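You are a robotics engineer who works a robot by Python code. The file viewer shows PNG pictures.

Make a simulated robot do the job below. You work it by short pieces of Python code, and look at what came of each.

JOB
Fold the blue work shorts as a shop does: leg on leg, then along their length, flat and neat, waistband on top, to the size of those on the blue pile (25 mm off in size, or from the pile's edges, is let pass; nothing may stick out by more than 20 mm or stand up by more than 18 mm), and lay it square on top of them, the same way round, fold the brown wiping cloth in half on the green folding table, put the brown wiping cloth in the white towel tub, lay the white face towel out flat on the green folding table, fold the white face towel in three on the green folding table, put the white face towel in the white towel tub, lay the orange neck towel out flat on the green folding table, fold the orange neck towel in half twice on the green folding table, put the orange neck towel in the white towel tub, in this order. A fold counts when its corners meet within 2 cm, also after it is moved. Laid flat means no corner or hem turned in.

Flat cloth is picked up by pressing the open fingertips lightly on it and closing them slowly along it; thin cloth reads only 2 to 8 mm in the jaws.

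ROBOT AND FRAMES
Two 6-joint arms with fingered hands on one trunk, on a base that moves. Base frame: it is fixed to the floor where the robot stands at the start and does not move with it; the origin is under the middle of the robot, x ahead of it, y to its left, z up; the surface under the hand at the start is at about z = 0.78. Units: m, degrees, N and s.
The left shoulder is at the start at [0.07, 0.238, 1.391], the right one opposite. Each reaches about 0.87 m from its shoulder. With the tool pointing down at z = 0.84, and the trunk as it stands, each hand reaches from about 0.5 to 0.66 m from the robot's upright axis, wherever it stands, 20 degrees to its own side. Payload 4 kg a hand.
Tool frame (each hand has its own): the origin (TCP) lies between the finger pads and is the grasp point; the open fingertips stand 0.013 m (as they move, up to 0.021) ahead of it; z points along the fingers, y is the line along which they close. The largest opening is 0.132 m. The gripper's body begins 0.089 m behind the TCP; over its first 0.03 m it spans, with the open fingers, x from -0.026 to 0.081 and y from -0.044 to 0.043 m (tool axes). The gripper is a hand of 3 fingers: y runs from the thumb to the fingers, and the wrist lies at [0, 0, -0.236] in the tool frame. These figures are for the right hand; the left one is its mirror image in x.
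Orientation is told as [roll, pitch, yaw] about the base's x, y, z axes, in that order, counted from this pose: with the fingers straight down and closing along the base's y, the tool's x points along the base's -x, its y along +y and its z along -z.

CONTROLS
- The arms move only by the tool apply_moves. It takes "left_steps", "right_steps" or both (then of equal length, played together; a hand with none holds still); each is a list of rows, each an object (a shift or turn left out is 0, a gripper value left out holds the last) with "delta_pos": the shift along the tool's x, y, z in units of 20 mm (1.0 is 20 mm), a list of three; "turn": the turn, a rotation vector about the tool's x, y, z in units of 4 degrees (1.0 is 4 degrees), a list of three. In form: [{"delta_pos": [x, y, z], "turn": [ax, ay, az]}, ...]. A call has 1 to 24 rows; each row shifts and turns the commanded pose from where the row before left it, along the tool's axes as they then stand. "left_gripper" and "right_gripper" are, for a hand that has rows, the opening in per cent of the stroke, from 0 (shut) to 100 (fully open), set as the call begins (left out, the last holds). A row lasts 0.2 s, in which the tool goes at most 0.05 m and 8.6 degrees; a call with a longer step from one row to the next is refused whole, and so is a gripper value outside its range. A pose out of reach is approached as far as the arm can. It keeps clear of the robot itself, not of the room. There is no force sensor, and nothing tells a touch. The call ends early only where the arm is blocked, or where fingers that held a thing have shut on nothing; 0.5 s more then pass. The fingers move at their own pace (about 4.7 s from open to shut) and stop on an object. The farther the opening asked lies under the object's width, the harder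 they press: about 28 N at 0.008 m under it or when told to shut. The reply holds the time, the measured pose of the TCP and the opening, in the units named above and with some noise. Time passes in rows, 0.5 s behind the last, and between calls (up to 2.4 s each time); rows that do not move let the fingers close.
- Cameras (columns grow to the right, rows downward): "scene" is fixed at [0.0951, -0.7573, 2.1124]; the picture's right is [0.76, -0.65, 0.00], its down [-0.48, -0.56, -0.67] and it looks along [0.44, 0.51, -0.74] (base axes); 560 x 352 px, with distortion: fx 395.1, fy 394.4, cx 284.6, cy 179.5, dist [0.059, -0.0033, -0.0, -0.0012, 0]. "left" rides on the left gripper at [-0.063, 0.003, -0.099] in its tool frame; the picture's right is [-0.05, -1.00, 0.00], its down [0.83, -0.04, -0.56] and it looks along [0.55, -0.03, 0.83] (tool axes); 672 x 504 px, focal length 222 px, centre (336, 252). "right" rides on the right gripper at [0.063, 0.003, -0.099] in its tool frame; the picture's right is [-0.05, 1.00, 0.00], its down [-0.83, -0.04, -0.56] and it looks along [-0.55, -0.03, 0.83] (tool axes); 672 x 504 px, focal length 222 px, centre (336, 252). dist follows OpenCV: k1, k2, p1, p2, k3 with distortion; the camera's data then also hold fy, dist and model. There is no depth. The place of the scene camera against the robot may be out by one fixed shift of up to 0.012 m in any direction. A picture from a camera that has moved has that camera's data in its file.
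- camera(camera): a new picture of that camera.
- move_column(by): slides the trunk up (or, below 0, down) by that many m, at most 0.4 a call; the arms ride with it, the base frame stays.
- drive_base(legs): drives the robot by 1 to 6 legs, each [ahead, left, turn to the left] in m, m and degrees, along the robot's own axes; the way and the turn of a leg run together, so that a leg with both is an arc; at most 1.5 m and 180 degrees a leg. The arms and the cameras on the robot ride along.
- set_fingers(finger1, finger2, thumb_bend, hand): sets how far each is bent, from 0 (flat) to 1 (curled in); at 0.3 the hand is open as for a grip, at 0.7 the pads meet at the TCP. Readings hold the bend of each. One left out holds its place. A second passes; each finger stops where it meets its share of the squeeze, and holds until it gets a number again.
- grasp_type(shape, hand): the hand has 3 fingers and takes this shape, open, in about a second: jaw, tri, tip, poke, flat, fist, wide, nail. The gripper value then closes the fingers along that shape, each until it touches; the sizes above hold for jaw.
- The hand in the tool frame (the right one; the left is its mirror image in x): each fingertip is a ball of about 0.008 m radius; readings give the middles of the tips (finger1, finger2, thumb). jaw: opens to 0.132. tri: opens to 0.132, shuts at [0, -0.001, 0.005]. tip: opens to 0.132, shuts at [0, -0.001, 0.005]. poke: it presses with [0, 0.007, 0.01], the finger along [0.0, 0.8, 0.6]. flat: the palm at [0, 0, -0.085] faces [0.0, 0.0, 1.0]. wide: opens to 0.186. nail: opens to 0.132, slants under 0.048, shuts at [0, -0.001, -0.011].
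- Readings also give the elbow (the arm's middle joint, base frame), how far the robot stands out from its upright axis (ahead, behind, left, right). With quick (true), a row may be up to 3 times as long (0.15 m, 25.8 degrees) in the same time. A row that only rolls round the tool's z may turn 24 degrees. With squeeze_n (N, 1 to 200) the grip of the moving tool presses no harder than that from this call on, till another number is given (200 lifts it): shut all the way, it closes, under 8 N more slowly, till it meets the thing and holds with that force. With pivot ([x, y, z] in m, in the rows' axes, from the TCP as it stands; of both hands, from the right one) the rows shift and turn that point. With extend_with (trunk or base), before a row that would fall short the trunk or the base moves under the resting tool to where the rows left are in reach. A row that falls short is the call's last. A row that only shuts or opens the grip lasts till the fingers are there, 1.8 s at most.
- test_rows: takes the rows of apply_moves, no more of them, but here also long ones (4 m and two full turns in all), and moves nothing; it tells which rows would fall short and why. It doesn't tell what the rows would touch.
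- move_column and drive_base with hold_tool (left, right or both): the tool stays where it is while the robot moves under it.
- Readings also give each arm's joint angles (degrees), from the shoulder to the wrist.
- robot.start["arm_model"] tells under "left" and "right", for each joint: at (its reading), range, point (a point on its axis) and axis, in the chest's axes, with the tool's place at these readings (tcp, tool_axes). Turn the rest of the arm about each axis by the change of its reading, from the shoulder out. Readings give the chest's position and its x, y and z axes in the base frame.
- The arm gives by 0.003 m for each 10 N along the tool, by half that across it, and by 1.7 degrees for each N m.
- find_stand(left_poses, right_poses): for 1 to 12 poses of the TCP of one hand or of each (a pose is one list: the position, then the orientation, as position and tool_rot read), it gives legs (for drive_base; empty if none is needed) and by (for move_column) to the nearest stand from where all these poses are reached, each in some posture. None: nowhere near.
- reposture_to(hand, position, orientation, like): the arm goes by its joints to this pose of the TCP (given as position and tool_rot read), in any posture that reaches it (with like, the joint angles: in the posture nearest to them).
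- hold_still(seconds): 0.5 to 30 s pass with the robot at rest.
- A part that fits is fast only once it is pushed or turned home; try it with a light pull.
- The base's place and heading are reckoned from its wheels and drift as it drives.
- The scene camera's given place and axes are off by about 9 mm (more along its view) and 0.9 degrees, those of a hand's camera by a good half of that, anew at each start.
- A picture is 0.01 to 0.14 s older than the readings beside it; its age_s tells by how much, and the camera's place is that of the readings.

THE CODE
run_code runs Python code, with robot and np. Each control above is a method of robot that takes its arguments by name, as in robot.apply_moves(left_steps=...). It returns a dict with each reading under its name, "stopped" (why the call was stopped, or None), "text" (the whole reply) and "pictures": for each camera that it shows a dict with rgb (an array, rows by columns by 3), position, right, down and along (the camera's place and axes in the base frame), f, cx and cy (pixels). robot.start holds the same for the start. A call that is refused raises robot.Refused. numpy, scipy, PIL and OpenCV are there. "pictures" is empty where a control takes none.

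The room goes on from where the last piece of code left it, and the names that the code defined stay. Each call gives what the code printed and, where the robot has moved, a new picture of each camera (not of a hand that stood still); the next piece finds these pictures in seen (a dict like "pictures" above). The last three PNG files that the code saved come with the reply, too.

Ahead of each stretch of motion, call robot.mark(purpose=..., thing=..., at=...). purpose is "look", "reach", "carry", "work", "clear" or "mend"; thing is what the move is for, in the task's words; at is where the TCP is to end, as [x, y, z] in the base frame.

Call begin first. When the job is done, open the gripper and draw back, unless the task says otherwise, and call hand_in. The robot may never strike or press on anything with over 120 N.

Request:
begin()

```text
The code runs in /workdir/runs/start0.
clock: 0.0
left_position: [0.4608, 0.3512, 0.9861]
left_tool_rot: [-0.2, -0.1, -0.1]
left_finger_gap: 0.1318
left_shape: jaw
left_bend: [0.3, 0.3, 0.3]
left_fingertips: [[-0.0131, 0.0739, 0.0045], [0.0122, 0.0747, 0.0048], [-0.0003, -0.0757, 0.0042]]
left_joint angles: [12.3, 24.8, 0.0, 104.6, 27.1, -115.2, 96.7]
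left_elbow: [0.161, 0.372, 1.113]
right_position: [0.5924, -0.1839, 0.9862]
right_tool_rot: [0.0, 0.1, 0.0]
right_finger_gap: 0.1318
right_shape: jaw
right_bend: [0.3, 0.3, 0.3]
right_fingertips: [[0.0114, 0.0738, 0.0046], [-0.012, 0.074, 0.0054], [0.0005, -0.0753, 0.0038]]
right_joint angles: [36.1, -6.9, 0.0, 72.6, -5.8, -108.7, -87.8]
right_elbow: [0.282, -0.199, 1.151]
trunk travel left (down, up): [-0.836, 0.104]
robot x, y, heading: [0.0008, 0.0021, 0.3]
stands out: [0.63, 0.24, 0.44, 0.3]
chest position: [0.0038, 0.0009, 1.3901]
chest axes: [[1.0, 0.0, -0.0027], [0.0, 1.0, -0.0007], [0.0027, 0.0007, 1.0]]
at 0 s; pictures: scene, right, left
```

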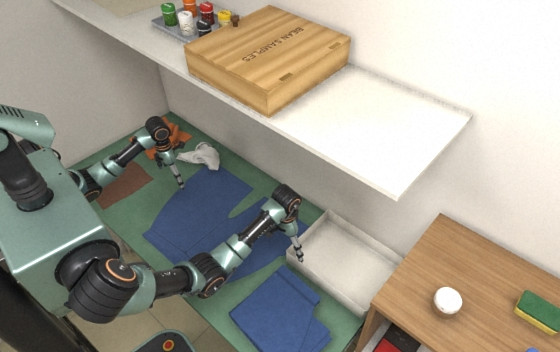

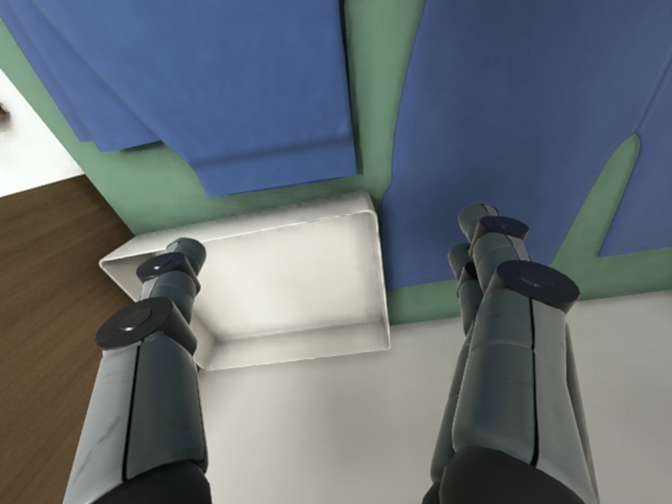

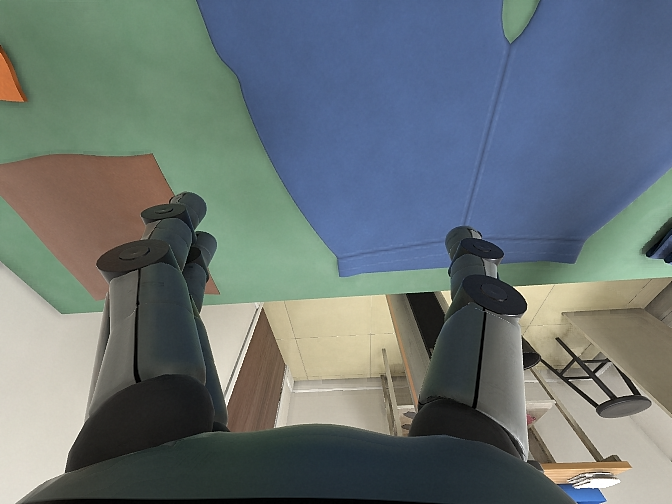

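```python
import numpy as np, cv2, json
from PIL import Image
s=robot.start
print(s.keys())
for k,v in s.items():
    if k not in('pictures',): print(k, v)
for c,p in s['pictures'].items():
    print(c,{k:(v if k!='rgb' else v.shape) for k,v in p.items()})
im=s['pictures']['scene']['rgb']
Image.fromarray(im).resize((1680,1056),Image.LANCZOS).save('scene0.png')
print([m for m in dir(robot) if not m.startswith('_')])
```

```text
dict_keys(['stopped', 'text', 'clock', 'left_position', 'left_tool_rot', 'left_finger_gap', 'left_shape', 'left_bend', 'left_fingertips', 'left_joint angles', 'left_elbow', 'right_position', 'right_tool_rot', 'right_finger_gap', 'right_shape', 'right_bend', 'right_fingertips', 'right_joint angles', 'right_elbow', 'trunk travel left (down, up)', 'robot x, y, heading', 'stands out', 'chest position', 'chest axes', 'pictures', 'arm_model'])
stopped None
text clock: 0.0
left_position: [0.4608, 0.3512, 0.9861]
left_tool_rot: [-0.2, -0.1, -0.1]
left_finger_gap: 0.1318
left_shape: jaw
left_bend: [0.3, 0.3, 0.3]
left_fingertips: [[-0.0131, 0.0739, 0.0045], [0.0122, 0.0747, 0.0048], [-0.0003, -0.0757, 0.0042]]
left_joint angles: [12.3, 24.8, 0.0, 104.6, 27.1, -115.2, 96.7]
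left_elbow: [0.161, 0.372, 1.113]
right_position: [0.5924, -0.1839, 0.9862]
right_tool_rot: [0.0, 0.1, 0.0]
right_finger_gap: 0.1318
right_shape: jaw
right_bend: [0.3, 0.3, 0.3]
right_fingertips: [[0.0114, 0.0738, 0.0046], [-0.012, 0.074, 0.0054], [0.0005, -0.0753, 0.0038]]
right_joint angles: [36.1, -6.9, 0.0, 72.6, -5.8, -108.7, -87.8]
right_elbow: [0.282, -0.199, 1.151]
trunk travel left (down, up): [-0.836, 0.104]
robot x, y, heading: [0.0008, 0.0021, 0.3]
stands out: [0.63, 0.24, 0.44, 0.3]
chest position: [0.0038, 0.0009, 1.3901]
chest axes: [[1.0, 0.0, -0.0027], [0.0, 1.0, -0.0007], [0.0027, 0.0007, 1.0]]
clock 0.0
left_position [0.4608, 0.3512, 0.9861]
left_tool_rot [-0.2, -0.1, -0.1]
left_finger_gap 0.1318
left_shape jaw
left_bend [0.3, 0.3, 0.3]
left_fingertips [[-0.0131, 0.0739, 0.0045], [0.0122, 0.0747, 0.0048], [-0.0003, -0.0757, 0.0042]]
left_joint angles [12.3, 24.8, 0.0, 104.6, 27.1, -115.2, 96.7]
left_elbow [0.161, 0.372, 1.113]
right_position [0.5924, -0.1839, 0.9862]
right_tool_rot [0.0, 0.1, 0.0]
right_finger_gap 0.1318
right_shape jaw
right_bend [0.3, 0.3, 0.3]
right_fingertips [[0.0114, 0.0738, 0.0046], [-0.012, 0.074, 0.0054], [0.0005, -0.0753, 0.0038]]
right_joint angles [36.1, -6.9, 0.0, 72.6, -5.8, -108.7, -87.8]
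right_elbow [0.282, -0.199, 1.151]
trunk travel left (down, up) [-0.836, 0.104]
robot x, y, heading [0.0008, 0.0021, 0.3]
stands out [0.63, 0.24, 0.44, 0.3]
chest position [0.0038, 0.0009, 1.3901]
chest axes [[1.0, 0.0, -0.0027], [0.0, 1.0, -0.0007], [0.0027, 0.0007, 1.0]]
arm_model {'left': {'at': [12.33, 24.82, 0.0, 104.6, 27.11, -115.23, 96.7], 'range': [[-66.0, 170.0], [-23.0, 147.0], [0.0, 0.0], [2.0, 144.0], [-164.0, 164.0], [-115.0, 115.0], [-172.0, 172.0]], 'point': [[0.0662, 0.1669, 0.0007], [0.0662, 0.2367, 0.0008], [0.0851, 0.2772, -0.0844], [0.1583, 0.3715, -0.2767], [0.2617, 0.373, -0.2571], [0.4538, 0.3502, -0.1643], [0.4542, 0.3501, -0.2193]], 'axis': [[0.0, -1.0, -0.0007], [0.9764, -0.0001, 0.2162], [0.0, 0.0, 0.0], [0.0908, -0.9073, -0.4105], [-0.8954, 0.1061, -0.4324], [-0.1179, -0.993, 0.0005], [-0.0067, 0.0013, 1.0]], 'slides': [False, False, False, False, False, False, False], 'tcp': [0.4554, 0.3499, -0.4007], 'tool_axes': [[-1.0, 0.0012, -0.0067], [0.0012, 1.0, -0.0013], [0.0067, -0.0013, -1.0]]}, 'right': {'at': [36.07, -6.88, 0.0, 72.62, -5.85, -108.73, -87.83], 'range': [[-66.0, 170.0], [-23.0, 147.0], [0.0, 0.0], [2.0, 144.0], [-164.0, 164.0], [-115.0, 115.0], [-172.0, 172.0]], 'point': [[0.0662, -0.1688, 0.0005], [0.0662, -0.2386, 0.0005], [0.1226, -0.227, -0.0765], [0.2784, -0.2001, -0.2385], [0.3834, -0.193, -0.2339], [0.5861, -0.1854, -0.1642], [0.5863, -0.1854, -0.2192]], 'axis': [[0.0, -1.0, -0.0007], [-0.8067, 0.0004, -0.591], [0.0, 0.0, 0.0], [0.0708, -0.9927, -0.0972], [0.9451, 0.0355, 0.3249], [0.0379, -0.9993, -0.0009], [0.0039, 0.001, -1.0]], 'slides': [False, False, False, False, False, False, False], 'tcp': [0.587, -0.1852, -0.4005], 'tool_axes': [[-1.0, 0.0001, -0.0039], [0.0001, 1.0, 0.001], [0.0039, 0.001, -1.0]]}}
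scene {'position': array([ 0.0951, -0.7573,  2.1124]), 'right': array([ 0.7621, -0.6475,  0.    ]), 'down': array([-0.4783, -0.563 , -0.674 ]), 'along': array([ 0.4364,  0.5136, -0.7388]), 'f': 395.1, 'cx': 284.6, 'cy': 179.5, 'fy': 394.4, 'dist': array([ 0.059 , -0.0033, -0.    , -0.0012,  0.    ]), 'model': 'radial', 'age_s': 0.02, 'rgb': (352, 560, 3)}
right {'position': array([ 0.5299, -0.1791,  1.0851]), 'right': array([5.140e-02, 9.986e-01, 3.000e-04]), 'down': array([ 0.832 , -0.043 ,  0.5531]), 'along': array([ 0.5524, -0.0282, -0.8331]), 'f': 222.4, 'cx': 336.0, 'cy': 252.0, 'age_s': 0.042, 'rgb': (504, 672, 3)}
left {'position': array([0.5243, 0.3547, 1.085 ]), 'right': array([ 0.0514, -0.9987,  0.0021]), 'down': array([-0.8308, -0.0416,  0.555 ]), 'along': array([-0.5542, -0.0304, -0.8319]), 'f': 222.4, 'cx': 336.0, 'cy': 252.0, 'age_s': 0.043, 'rgb': (504, 672, 3)}
['Refused', 'start']
at 0 s; pictures: scene0.png
```

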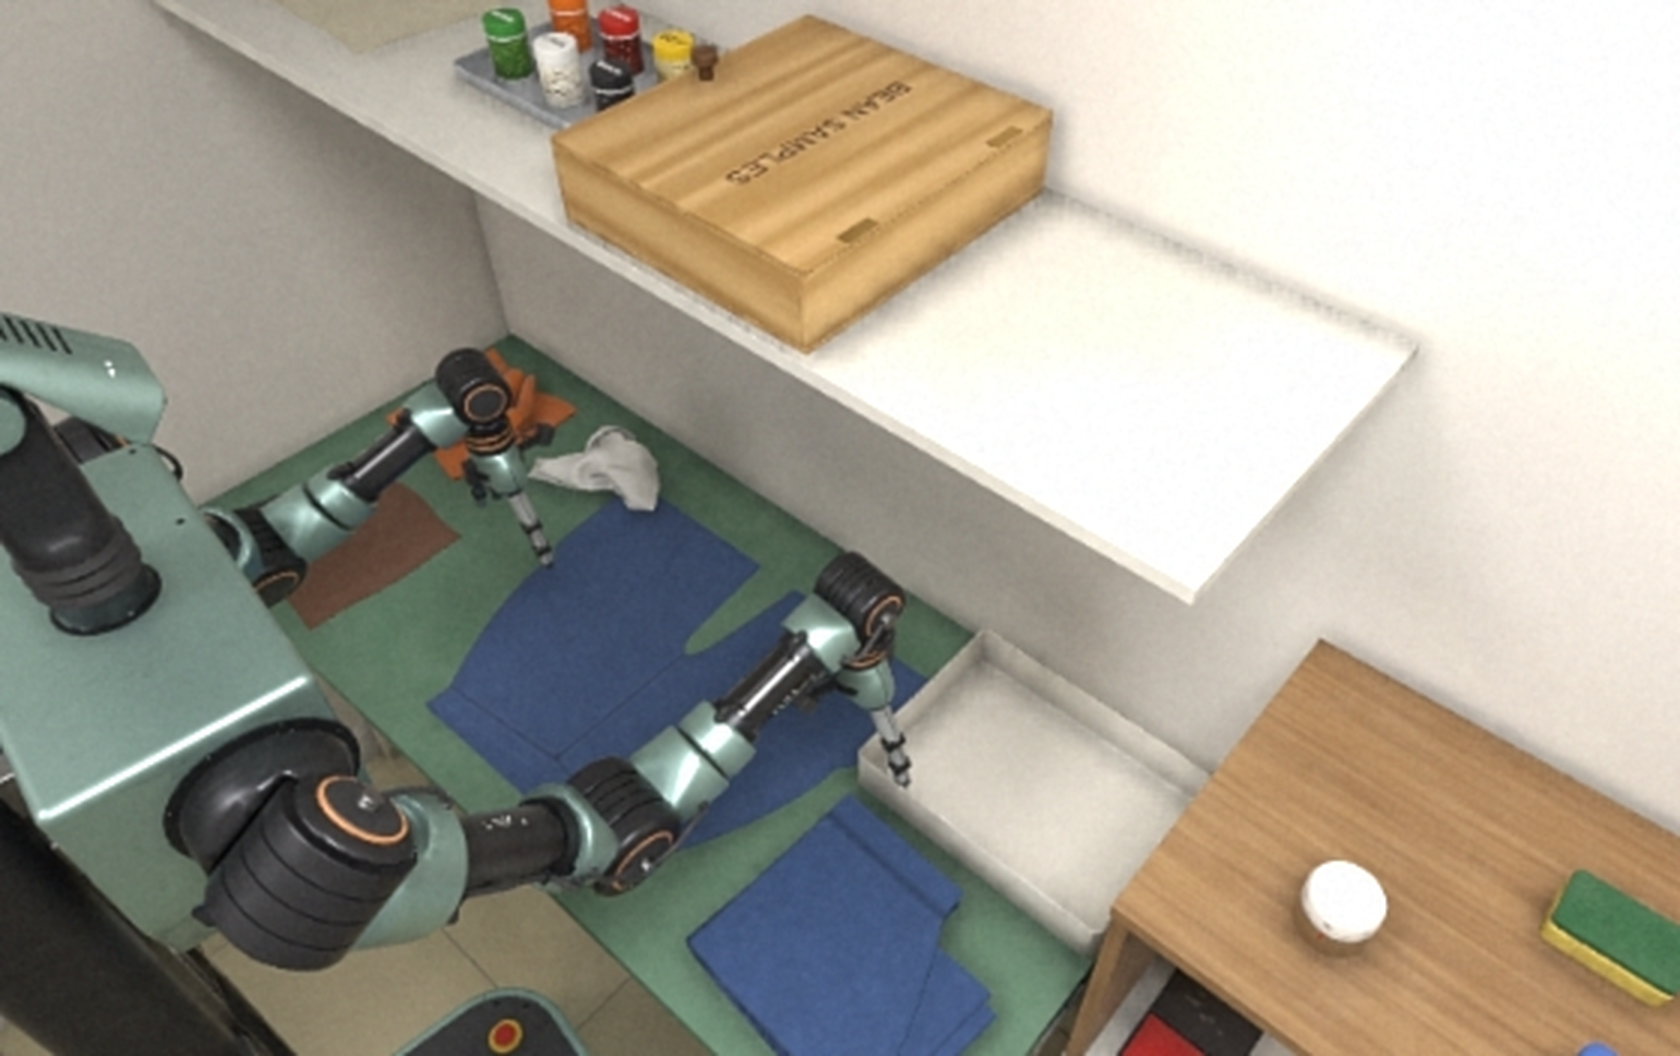

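```python
from scipy.spatial.transform import Rotation as Rot
from PIL import ImageDraw
def proj(p,P):
    P=np.asarray(P,float); d=P-np.asarray(p['position'])
    x=d@np.asarray(p['right']); y=d@np.asarray(p['down']); z=d@np.asarray(p['along'])
    zz=np.where(z>1e-3,z,np.nan)
    x=x/zz;y=y/zz
    if 'dist' in p and p['dist'] is not None:
        k1,k2,p1,p2,k3=p['dist']; r2=x*x+y*y; k=1+k1*r2+k2*r2*r2+k3*r2**3
        x,y=x*k+2*p1*x*y+p2*(r2+2*x*x), y*k+p1*(r2+2*y*y)+2*p2*x*y
    return np.stack([p['cx']+p['f']*x,p['cy']+p.get('fy',p['f'])*y],-1)
def ray(p,u,v):
    x=(u-p['cx'])/p['f']; y=(v-p['cy'])/p.get('fy',p['f'])
    if 'dist' in p and p['dist'] is not None:
        K=np.array([[p['f'],0,p['cx']],[0,p.get('fy',p['f']),p['cy']],[0,0,1]])
        x,y=cv2.undistortPoints(np.array([[[u,v]]],float),K,np.asarray(p['dist'],float))[0,0]
    d=np.asarray(p['along'])+x*np.asarray(p['right'])+y*np.asarray(p['down'])
    return np.asarray(p['position']),d/np.linalg.norm(d)
def bp(p,u,v,z=0.78):
    o,d=ray(p,u,v); return o+d*(z-o[2])/d[2]
def tri(*obs):
    A=np.zeros((3,3));b=np.zeros(3); rs=[]
    for p,u,v in obs:
        o,d=ray(p,u,v); M=np.eye(3)-np.outer(d,d); A+=M;b+=M@o; rs.append((o,M))
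    X=np.linalg.solve(A,b); return X,[float(np.linalg.norm(M@(X-o))) for o,M in rs]
def ortho(p,xr=(0.15,1.05),yr=(-0.7,1.1),z=0.78,res=0.001,grid=0.05,name=None,gain=1.0,marks=None):
    # up = +x, left = +y
    xs=np.arange(xr[1],xr[0],-res); ys=np.arange(yr[1],yr[0],-res)
    X,Y=np.meshgrid(xs,ys,indexing='ij')
    uv=proj(p,np.stack([X,Y,np.full_like(X,z)],-1)); uv=np.nan_to_num(uv,nan=-1e3).astype(np.float32)
    im=cv2.remap(p['rgb'],uv[...,0],uv[...,1],cv2.INTER_CUBIC)
    if gain!=1: im=np.clip(im.astype(float)*gain,0,255).astype(np.uint8)
    if name is None: return im
    I=Image.fromarray(im).convert('RGBA'); O=Image.new('RGBA',I.size,(0,0,0,0)); D=ImageDraw.Draw(O)
    if grid:
        for x in np.arange(np.ceil(xr[0]/grid)*grid,xr[1],grid):
            r=(xr[1]-x)/res; D.line([(0,r),(I.size[0],r)],fill=(255,255,0,60)); D.text((2,r-11),'%.2f'%x,fill=(255,255,0,255))
        for y in np.arange(np.ceil(yr[0]/grid)*grid,yr[1],grid):
            c=(yr[1]-y)/res; D.line([(c,0),(c,I.size[1])],fill=(255,255,0,60)); D.text((c+2,2),'%.2f'%y,fill=(255,255,0,255))
    if marks is not None:
        for m in marks:
            c=(yr[1]-m[1])/res; r=(xr[1]-m[0])/res; D.ellipse([c-3,r-3,c+3,r+3],outline=(255,0,0,255))
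    Image.alpha_composite(I,O).convert('RGB').save(name)
    return im
P0=s['pictures']
ortho(P0['scene'],name='o_scene.png',res=0.00125,gain=1.3)
ortho(P0['left'],name='o_left.png',res=0.00125)
ortho(P0['right'],name='o_right.png',res=0.00125,gain=1.2)
```

```text
at 0 s; pictures: o_scene.png, o_left.png, o_right.png
```

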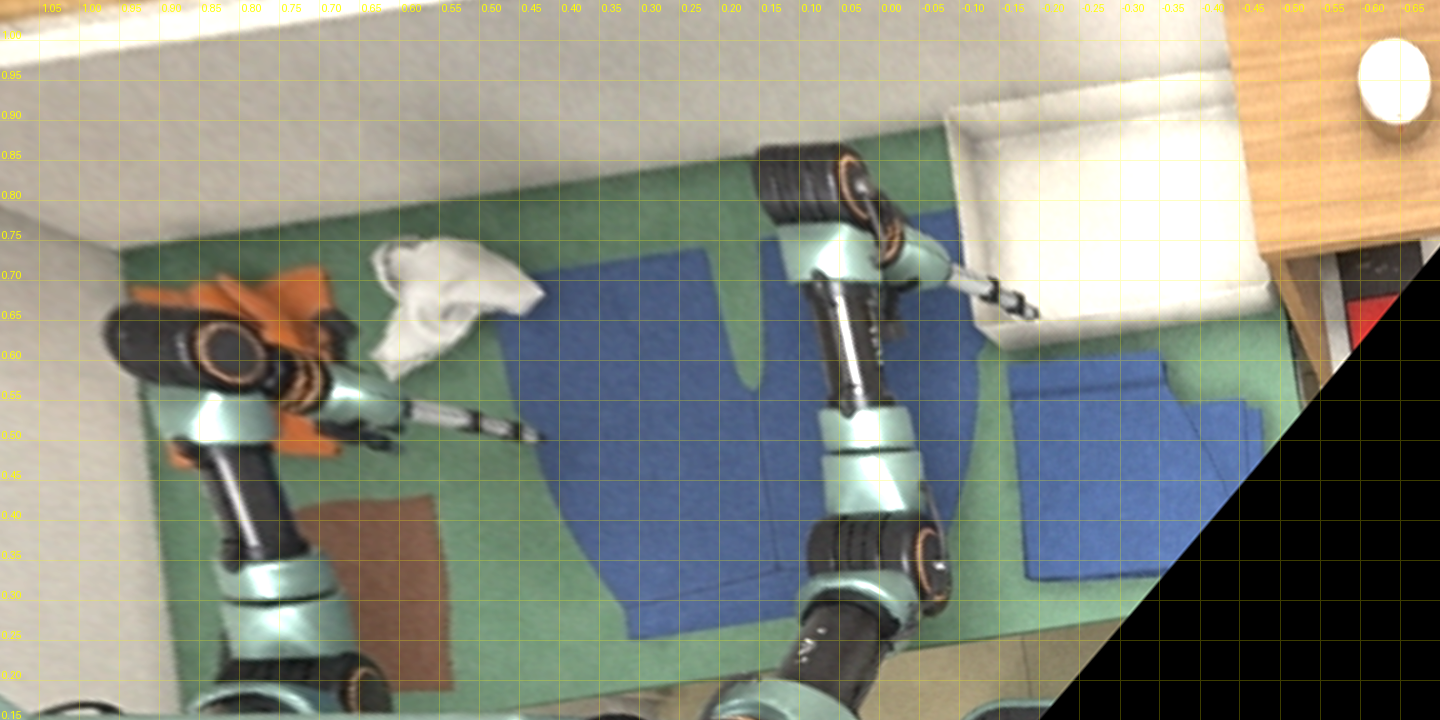

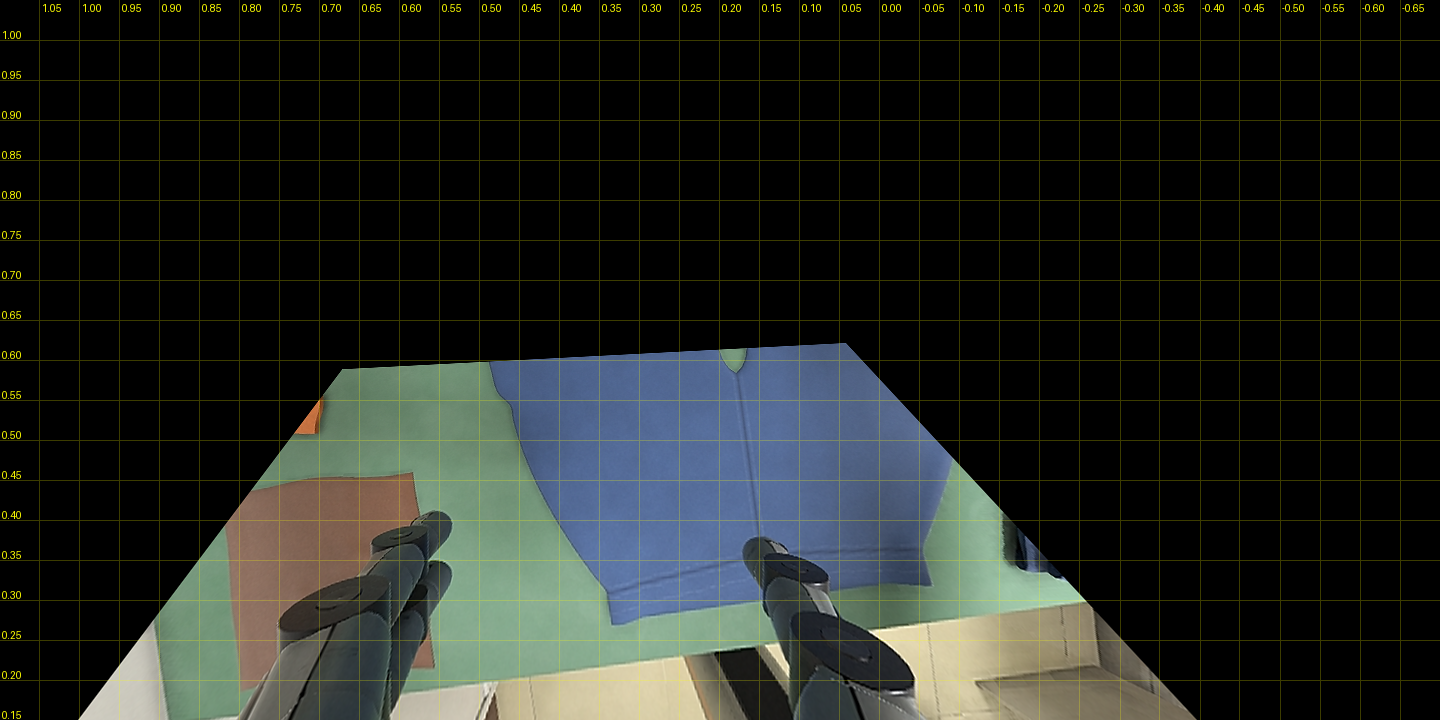

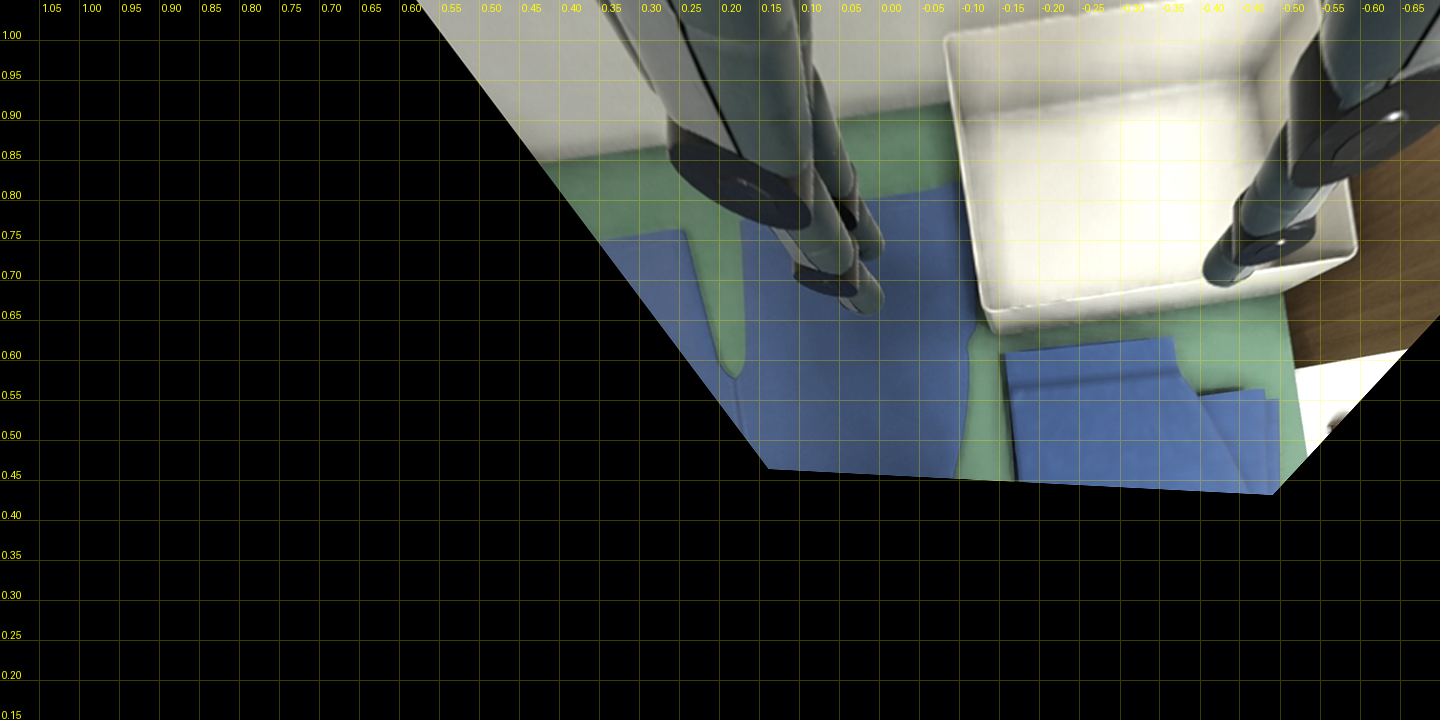

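```python
import time
ps,pl,pr=P0['scene'],P0['left'],P0['right']
def crop(p,box,k,name,gain=1.0):
    im=p['rgb'][box[1]:box[3],box[0]:box[2]]
    im=cv2.resize(im,None,fx=k,fy=k,interpolation=cv2.INTER_CUBIC)
    im=np.clip(im*float(gain),0,255).astype(np.uint8)
    I=Image.fromarray(im);D=ImageDraw.Draw(I)
    st=10 if (box[2]-box[0])<=220 else 20
    for u in range((box[0]+st-1)//st*st,box[2],st):
        c=(u-box[0]+0.5)*k; D.line([(c,0),(c,6)],fill=(255,255,0)); D.text((c-8,7),str(u),fill=(255,255,0))
    for v in range((box[1]+st-1)//st*st,box[3],st):
        r=(v-box[1]+0.5)*k; D.line([(0,r),(6,r)],fill=(255,255,0)); D.text((8,r-5),str(v),fill=(255,255,0))
    I.save(name)
crop(ps,(120,100,280,210),8,'c1.png',1.3)
crop(ps,(210,190,410,352),7,'c2.png',1.1)
crop(pr,(0,0,440,400),3,'c3.png',1.2)
# table front edge from left cam
a=bp(pl,62,313);b=bp(pl,672,278);print(a,b,np.degrees(np.arctan2(b[0]-a[0],a[1]-b[1])))
a=bp(pr,391,325);b=bp(pr,672,290);print(a,b,np.degrees(np.arctan2(a[0]-b[0],b[1]-a[1])))
# crotch
print(tri((pl,511,44),(pr,636,133)), tri((pl,511,44),(pr,636,133),(ps,688/3,654/3)))
for z in (1.3,1.35,1.4,1.45,1.5,1.55):
    print(z,bp(ps,1192/3,597/3,z),bp(ps,1417/3,348/3,z),bp(ps,160/3,0,z))
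```

```text
[0.1463711  0.88605611 0.78      ] [ 0.29523534 -0.26184932  0.78      ] 7.389071034555324
[ 0.92244805 -0.0832622   0.78      ] [0.8490826  0.42979576 0.78      ] 8.13792219276138
(array([0.58019812, 0.1808985 , 0.78288998]), [0.0029884736140816733, 0.0029884736140816798]) (array([0.57751243, 0.17304711, 0.77329225]), [0.007877072157906718, 0.01194990061365334, 0.015445723197387937])
1.3 [ 0.75751929 -0.43965841  1.3       ] [ 1.21403354 -0.37249128  1.3       ] [0.49151715 1.32198747 1.3       ]
1.35 [ 0.71675001 -0.45920799  1.35      ] [ 1.14516762 -0.39617473  1.35      ] [0.46711924 1.19401557 1.35      ]
1.4 [ 0.67598073 -0.47875757  1.4       ] [ 1.07630169 -0.41985819  1.4       ] [0.44272134 1.06604367 1.4       ]
1.45 [ 0.63521145 -0.49830715  1.45      ] [ 1.00743577 -0.44354164  1.45      ] [0.41832343 0.93807176 1.45      ]
1.5 [ 0.59444216 -0.51785673  1.5       ] [ 0.93856984 -0.46722509  1.5       ] [0.39392553 0.81009986 1.5       ]
1.55 [ 0.55367288 -0.53740631  1.55      ] [ 0.86970392 -0.49090854  1.55      ] [0.36952762 0.68212796 1.55      ]
at 0 s; pictures: c1.png, c2.png, c3.png
```

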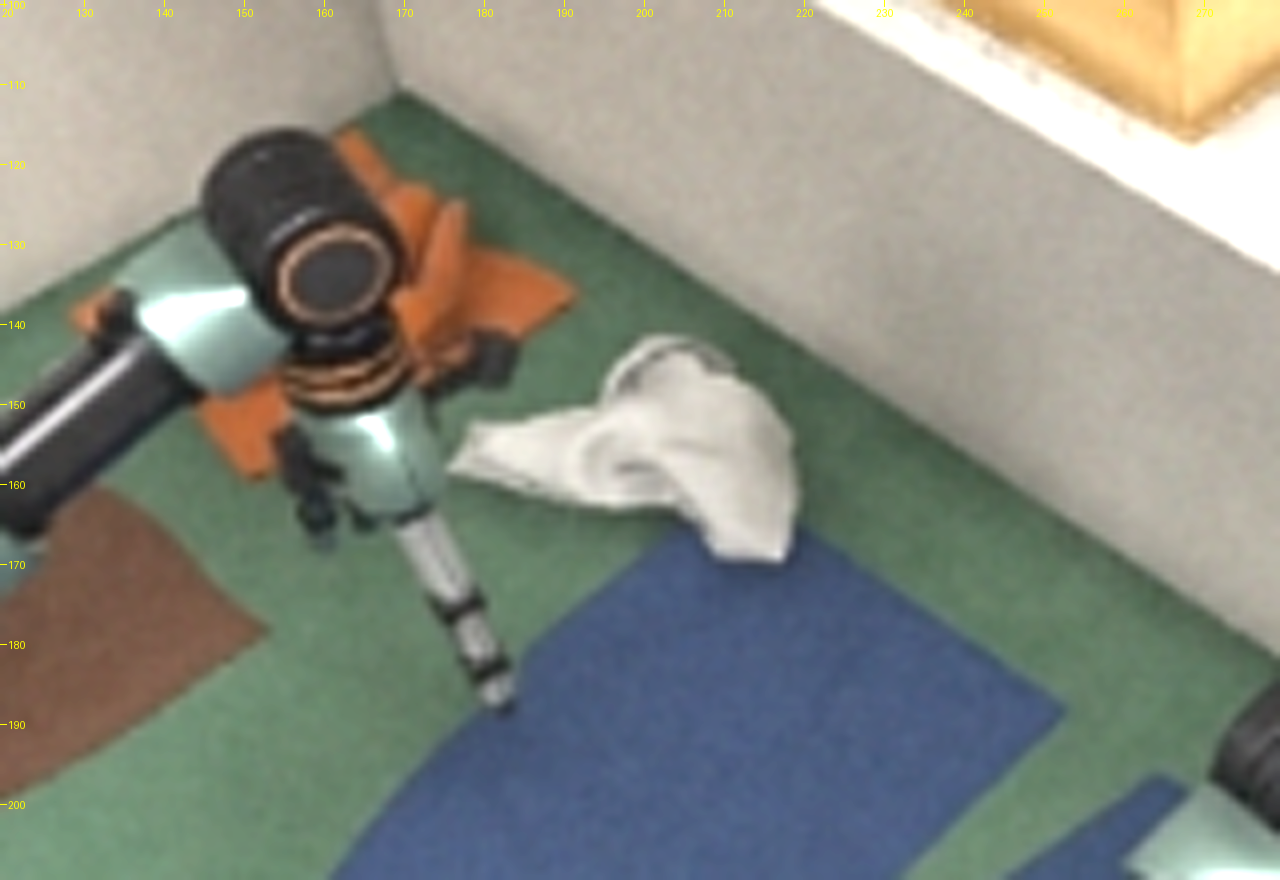

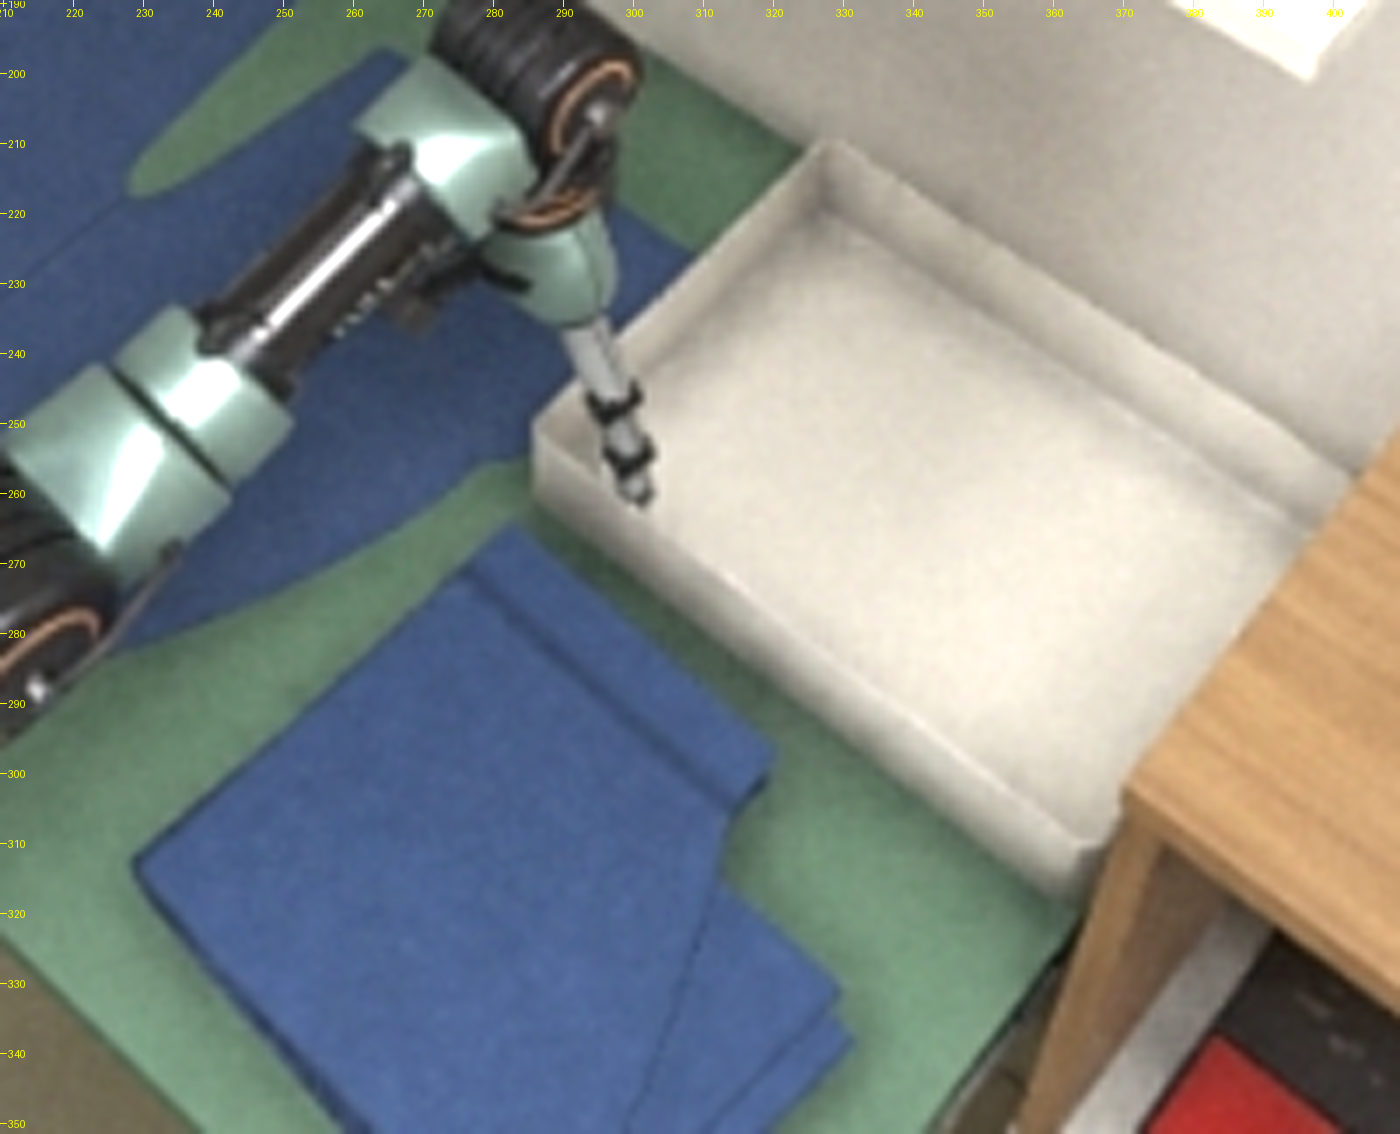

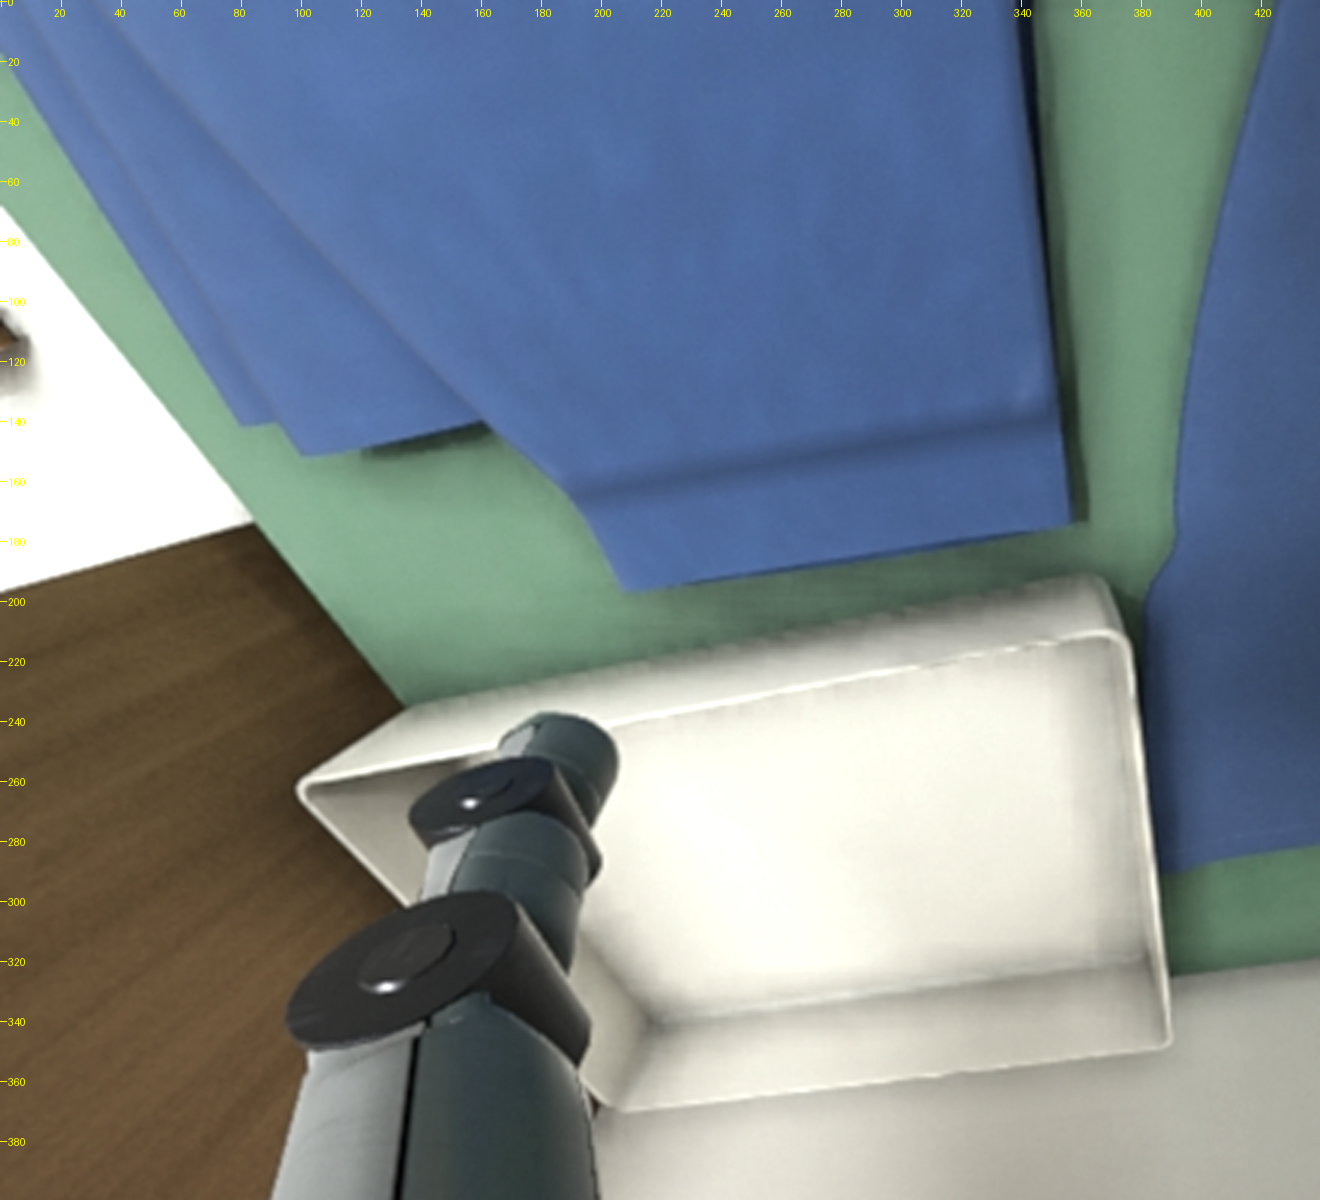

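```python
from scipy.optimize import least_squares
AM=s['arm_model']
R0=np.diag([-1.,1.,-1.])
def rpy2R(r): return Rot.from_euler('xyz',r,degrees=True).as_matrix()@R0
def R2rpy(R): return Rot.from_matrix(R@R0.T).as_euler('xyz',degrees=True)
def rodr(a,t):
    K=np.array([[0,-a[2],a[1]],[a[2],0,-a[0]],[-a[1],a[0],0]]); return np.eye(3)+np.sin(t)*K+(1-np.cos(t))*K@K
IDX=[0,1,3,4,5,6]
MD={}
for h in('left','right'):
    m=AM[h]; ax=np.array(m['axis'],float)[IDX]; ax/=np.linalg.norm(ax,axis=1)[:,None]
    Rt=np.array(m['tool_axes']).T; U,_,Vt=np.linalg.svd(Rt)
    MD[h]=dict(at=np.array(m['at'])[IDX],rng=np.array(m['range'])[IDX],pt=np.array(m['point'])[IDX],ax=ax,tcp=np.array(m['tcp']),R=U@Vt)
def fk(h,q,full=False):
    m=MD[h]; R=np.eye(3); t=np.zeros(3); pts=[];axs=[]
    for i in range(6):
        pts.append(R@m['pt'][i]+t); axs.append(R@m['ax'][i])
        Ri=rodr(m['ax'][i],np.radians(q[i]-m['at'][i])); t=t+R@(m['pt'][i]-Ri@m['pt'][i]); R=R@Ri
    p=R@m['tcp']+t; Rt=R@m['R']
    return (p,Rt,np.array(pts),np.array(axs)) if full else (p,Rt)
def ik(h,p,R,q0=None,it=60,lim=True):
    m=MD[h]; q=np.array(m['at'] if q0 is None else q0,float)
    for _ in range(it):
        pp,RR,pts,axs=fk(h,q,True)
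        e=np.r_[p-pp,0.2*Rot.from_matrix(R@RR.T).as_rotvec()]
        if np.linalg.norm(e)<1e-4: break
        J=np.vstack([np.cross(axs,pp-pts).T,0.2*axs.T])
        dq=np.degrees(J.T@np.linalg.solve(J@J.T+1e-4*np.eye(6),e)); mx=np.abs(dq).max()
        if mx>20: dq*=20/mx
        q=q+dq
        if lim: q=np.clip(q,m['rng'][:,0],m['rng'][:,1])
    return q,np.linalg.norm(e)
for h in('left','right'):
    for q in ([0,0,0,0,0,0],[0,0,90,0,0,0]):
        p,R,pts,axs=fk(h,q,True); print(h,q,p.round(3),R.round(2).tolist()); print(pts.round(3))
TH=np.radians(7.5); Rz=lambda a: Rot.from_euler('z',a,degrees=True).as_matrix()
RT=Rz(7.5)
def T2B(p): return RT@np.asarray(p,float)
def B2T(p): return RT.T@np.asarray(p,float)
for nm,(p,u,v,z) in dict(wl=(pl,339,277,.783),wr=(pl,576,263,.783),crotch=(pl,511,44,.783),hemIL=(pr,598,257,.783),hemIR=(pr,553,263,.783),hemR=(pr,388,291,.783),kinkR=(pr,382,197,.783),kinkL=(pl,238,80,.783),
   pileA=(pr,356,173,.81),pileB=(pr,207,197,.81),pileC=(pr,100,152,.80),pileD=(pr,80,141,.79),tubFL=(pr,372,212,.85),tubFR=(pr,99,263,.85),tubBL=(pr,389,347,.85),tubBR=(pr,205,370,.85),tubFLb=(pr,365,191,.78),tubFRb=(pr,135,235,.78),
   br1=(pl,153,153,.781),br2=(pl,220,293,.781),br3=(pl,95,300,.781),tabFL=(pl,62,313,.78),tabback=(pr,391,325,.78),tabback2=(pr,672,290,.78),tabR=(pr,85,174,.78)).items():
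    print(nm,B2T(bp(p,u,v,z)).round(3))
```

```text
left [0, 0, 0, 0, 0, 0] [ 0.069  0.237 -0.872] [[-0.0, 1.0, 0.0], [1.0, 0.0, 0.0], [0.0, 0.0, -1.0]]
[[ 0.066  0.167  0.001]
 [ 0.066  0.237  0.001]
 [ 0.097  0.237 -0.32 ]
 [ 0.067  0.237 -0.421]
 [ 0.068  0.237 -0.635]
 [ 0.068  0.237 -0.69 ]]
left [0, 0, 90, 0, 0, 0] [ 0.649  0.237 -0.348] [[0.0, -0.0, 1.0], [1.0, -0.0, -0.0], [0.0, 1.0, 0.0]]
[[ 0.066  0.167  0.001]
 [ 0.066  0.237  0.001]
 [ 0.097  0.237 -0.32 ]
 [ 0.198  0.237 -0.349]
 [ 0.413  0.237 -0.349]
 [ 0.468  0.237 -0.349]]
right [0, 0, 0, 0, 0, 0] [ 0.069 -0.238 -0.872] [[0.0, 1.0, 0.0], [1.0, -0.0, 0.0], [0.0, 0.0, -1.0]]
[[ 0.066 -0.169  0.   ]
 [ 0.066 -0.239  0.   ]
 [ 0.097 -0.238 -0.32 ]
 [ 0.067 -0.238 -0.421]
 [ 0.068 -0.238 -0.636]
 [ 0.068 -0.238 -0.691]]
right [0, 0, 90, 0, 0, 0] [ 0.649 -0.238 -0.348] [[0.0, -0.0, 1.0], [1.0, -0.0, -0.0], [0.0, 1.0, 0.0]]
[[ 0.066 -0.169  0.   ]
 [ 0.066 -0.239  0.   ]
 [ 0.097 -0.238 -0.32 ]
 [ 0.198 -0.238 -0.35 ]
 [ 0.413 -0.238 -0.349]
 [ 0.468 -0.238 -0.349]]
wl [0.312 0.297 0.783]
wr [ 0.31  -0.105  0.783]
crotch [0.602 0.103 0.783]
hemIL [0.788 0.142 0.783]
hemIR [0.788 0.073 0.783]
hemR [ 0.802 -0.204  0.783]
kinkR [ 0.62  -0.203  0.783]
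kinkL [0.595 0.386 0.783]
pileA [ 0.574 -0.235  0.81 ]
pileB [ 0.569 -0.426  0.81 ]
pileC [ 0.498 -0.53   0.8  ]
pileD [ 0.482 -0.554  0.79 ]
tubFL [ 0.609 -0.225  0.85 ]
tubFR [ 0.616 -0.584  0.85 ]
tubBL [ 0.871 -0.219  0.85 ]
tubBR [ 0.882 -0.578  0.85 ]
tubFLb [ 0.608 -0.225  0.78 ]
tubFRb [ 0.613 -0.587  0.78 ]
br1 [0.533 0.517 0.781]
br2 [0.289 0.522 0.781]
br3 [0.291 0.767 0.781]
tabFL [0.261 0.859 0.78 ]
tabback [ 0.904 -0.203  0.78 ]
tabback2 [0.898 0.315 0.78 ]
tabR [ 0.517 -0.59   0.78 ]
at 0 s; pictures: none, as the robot has not moved
```

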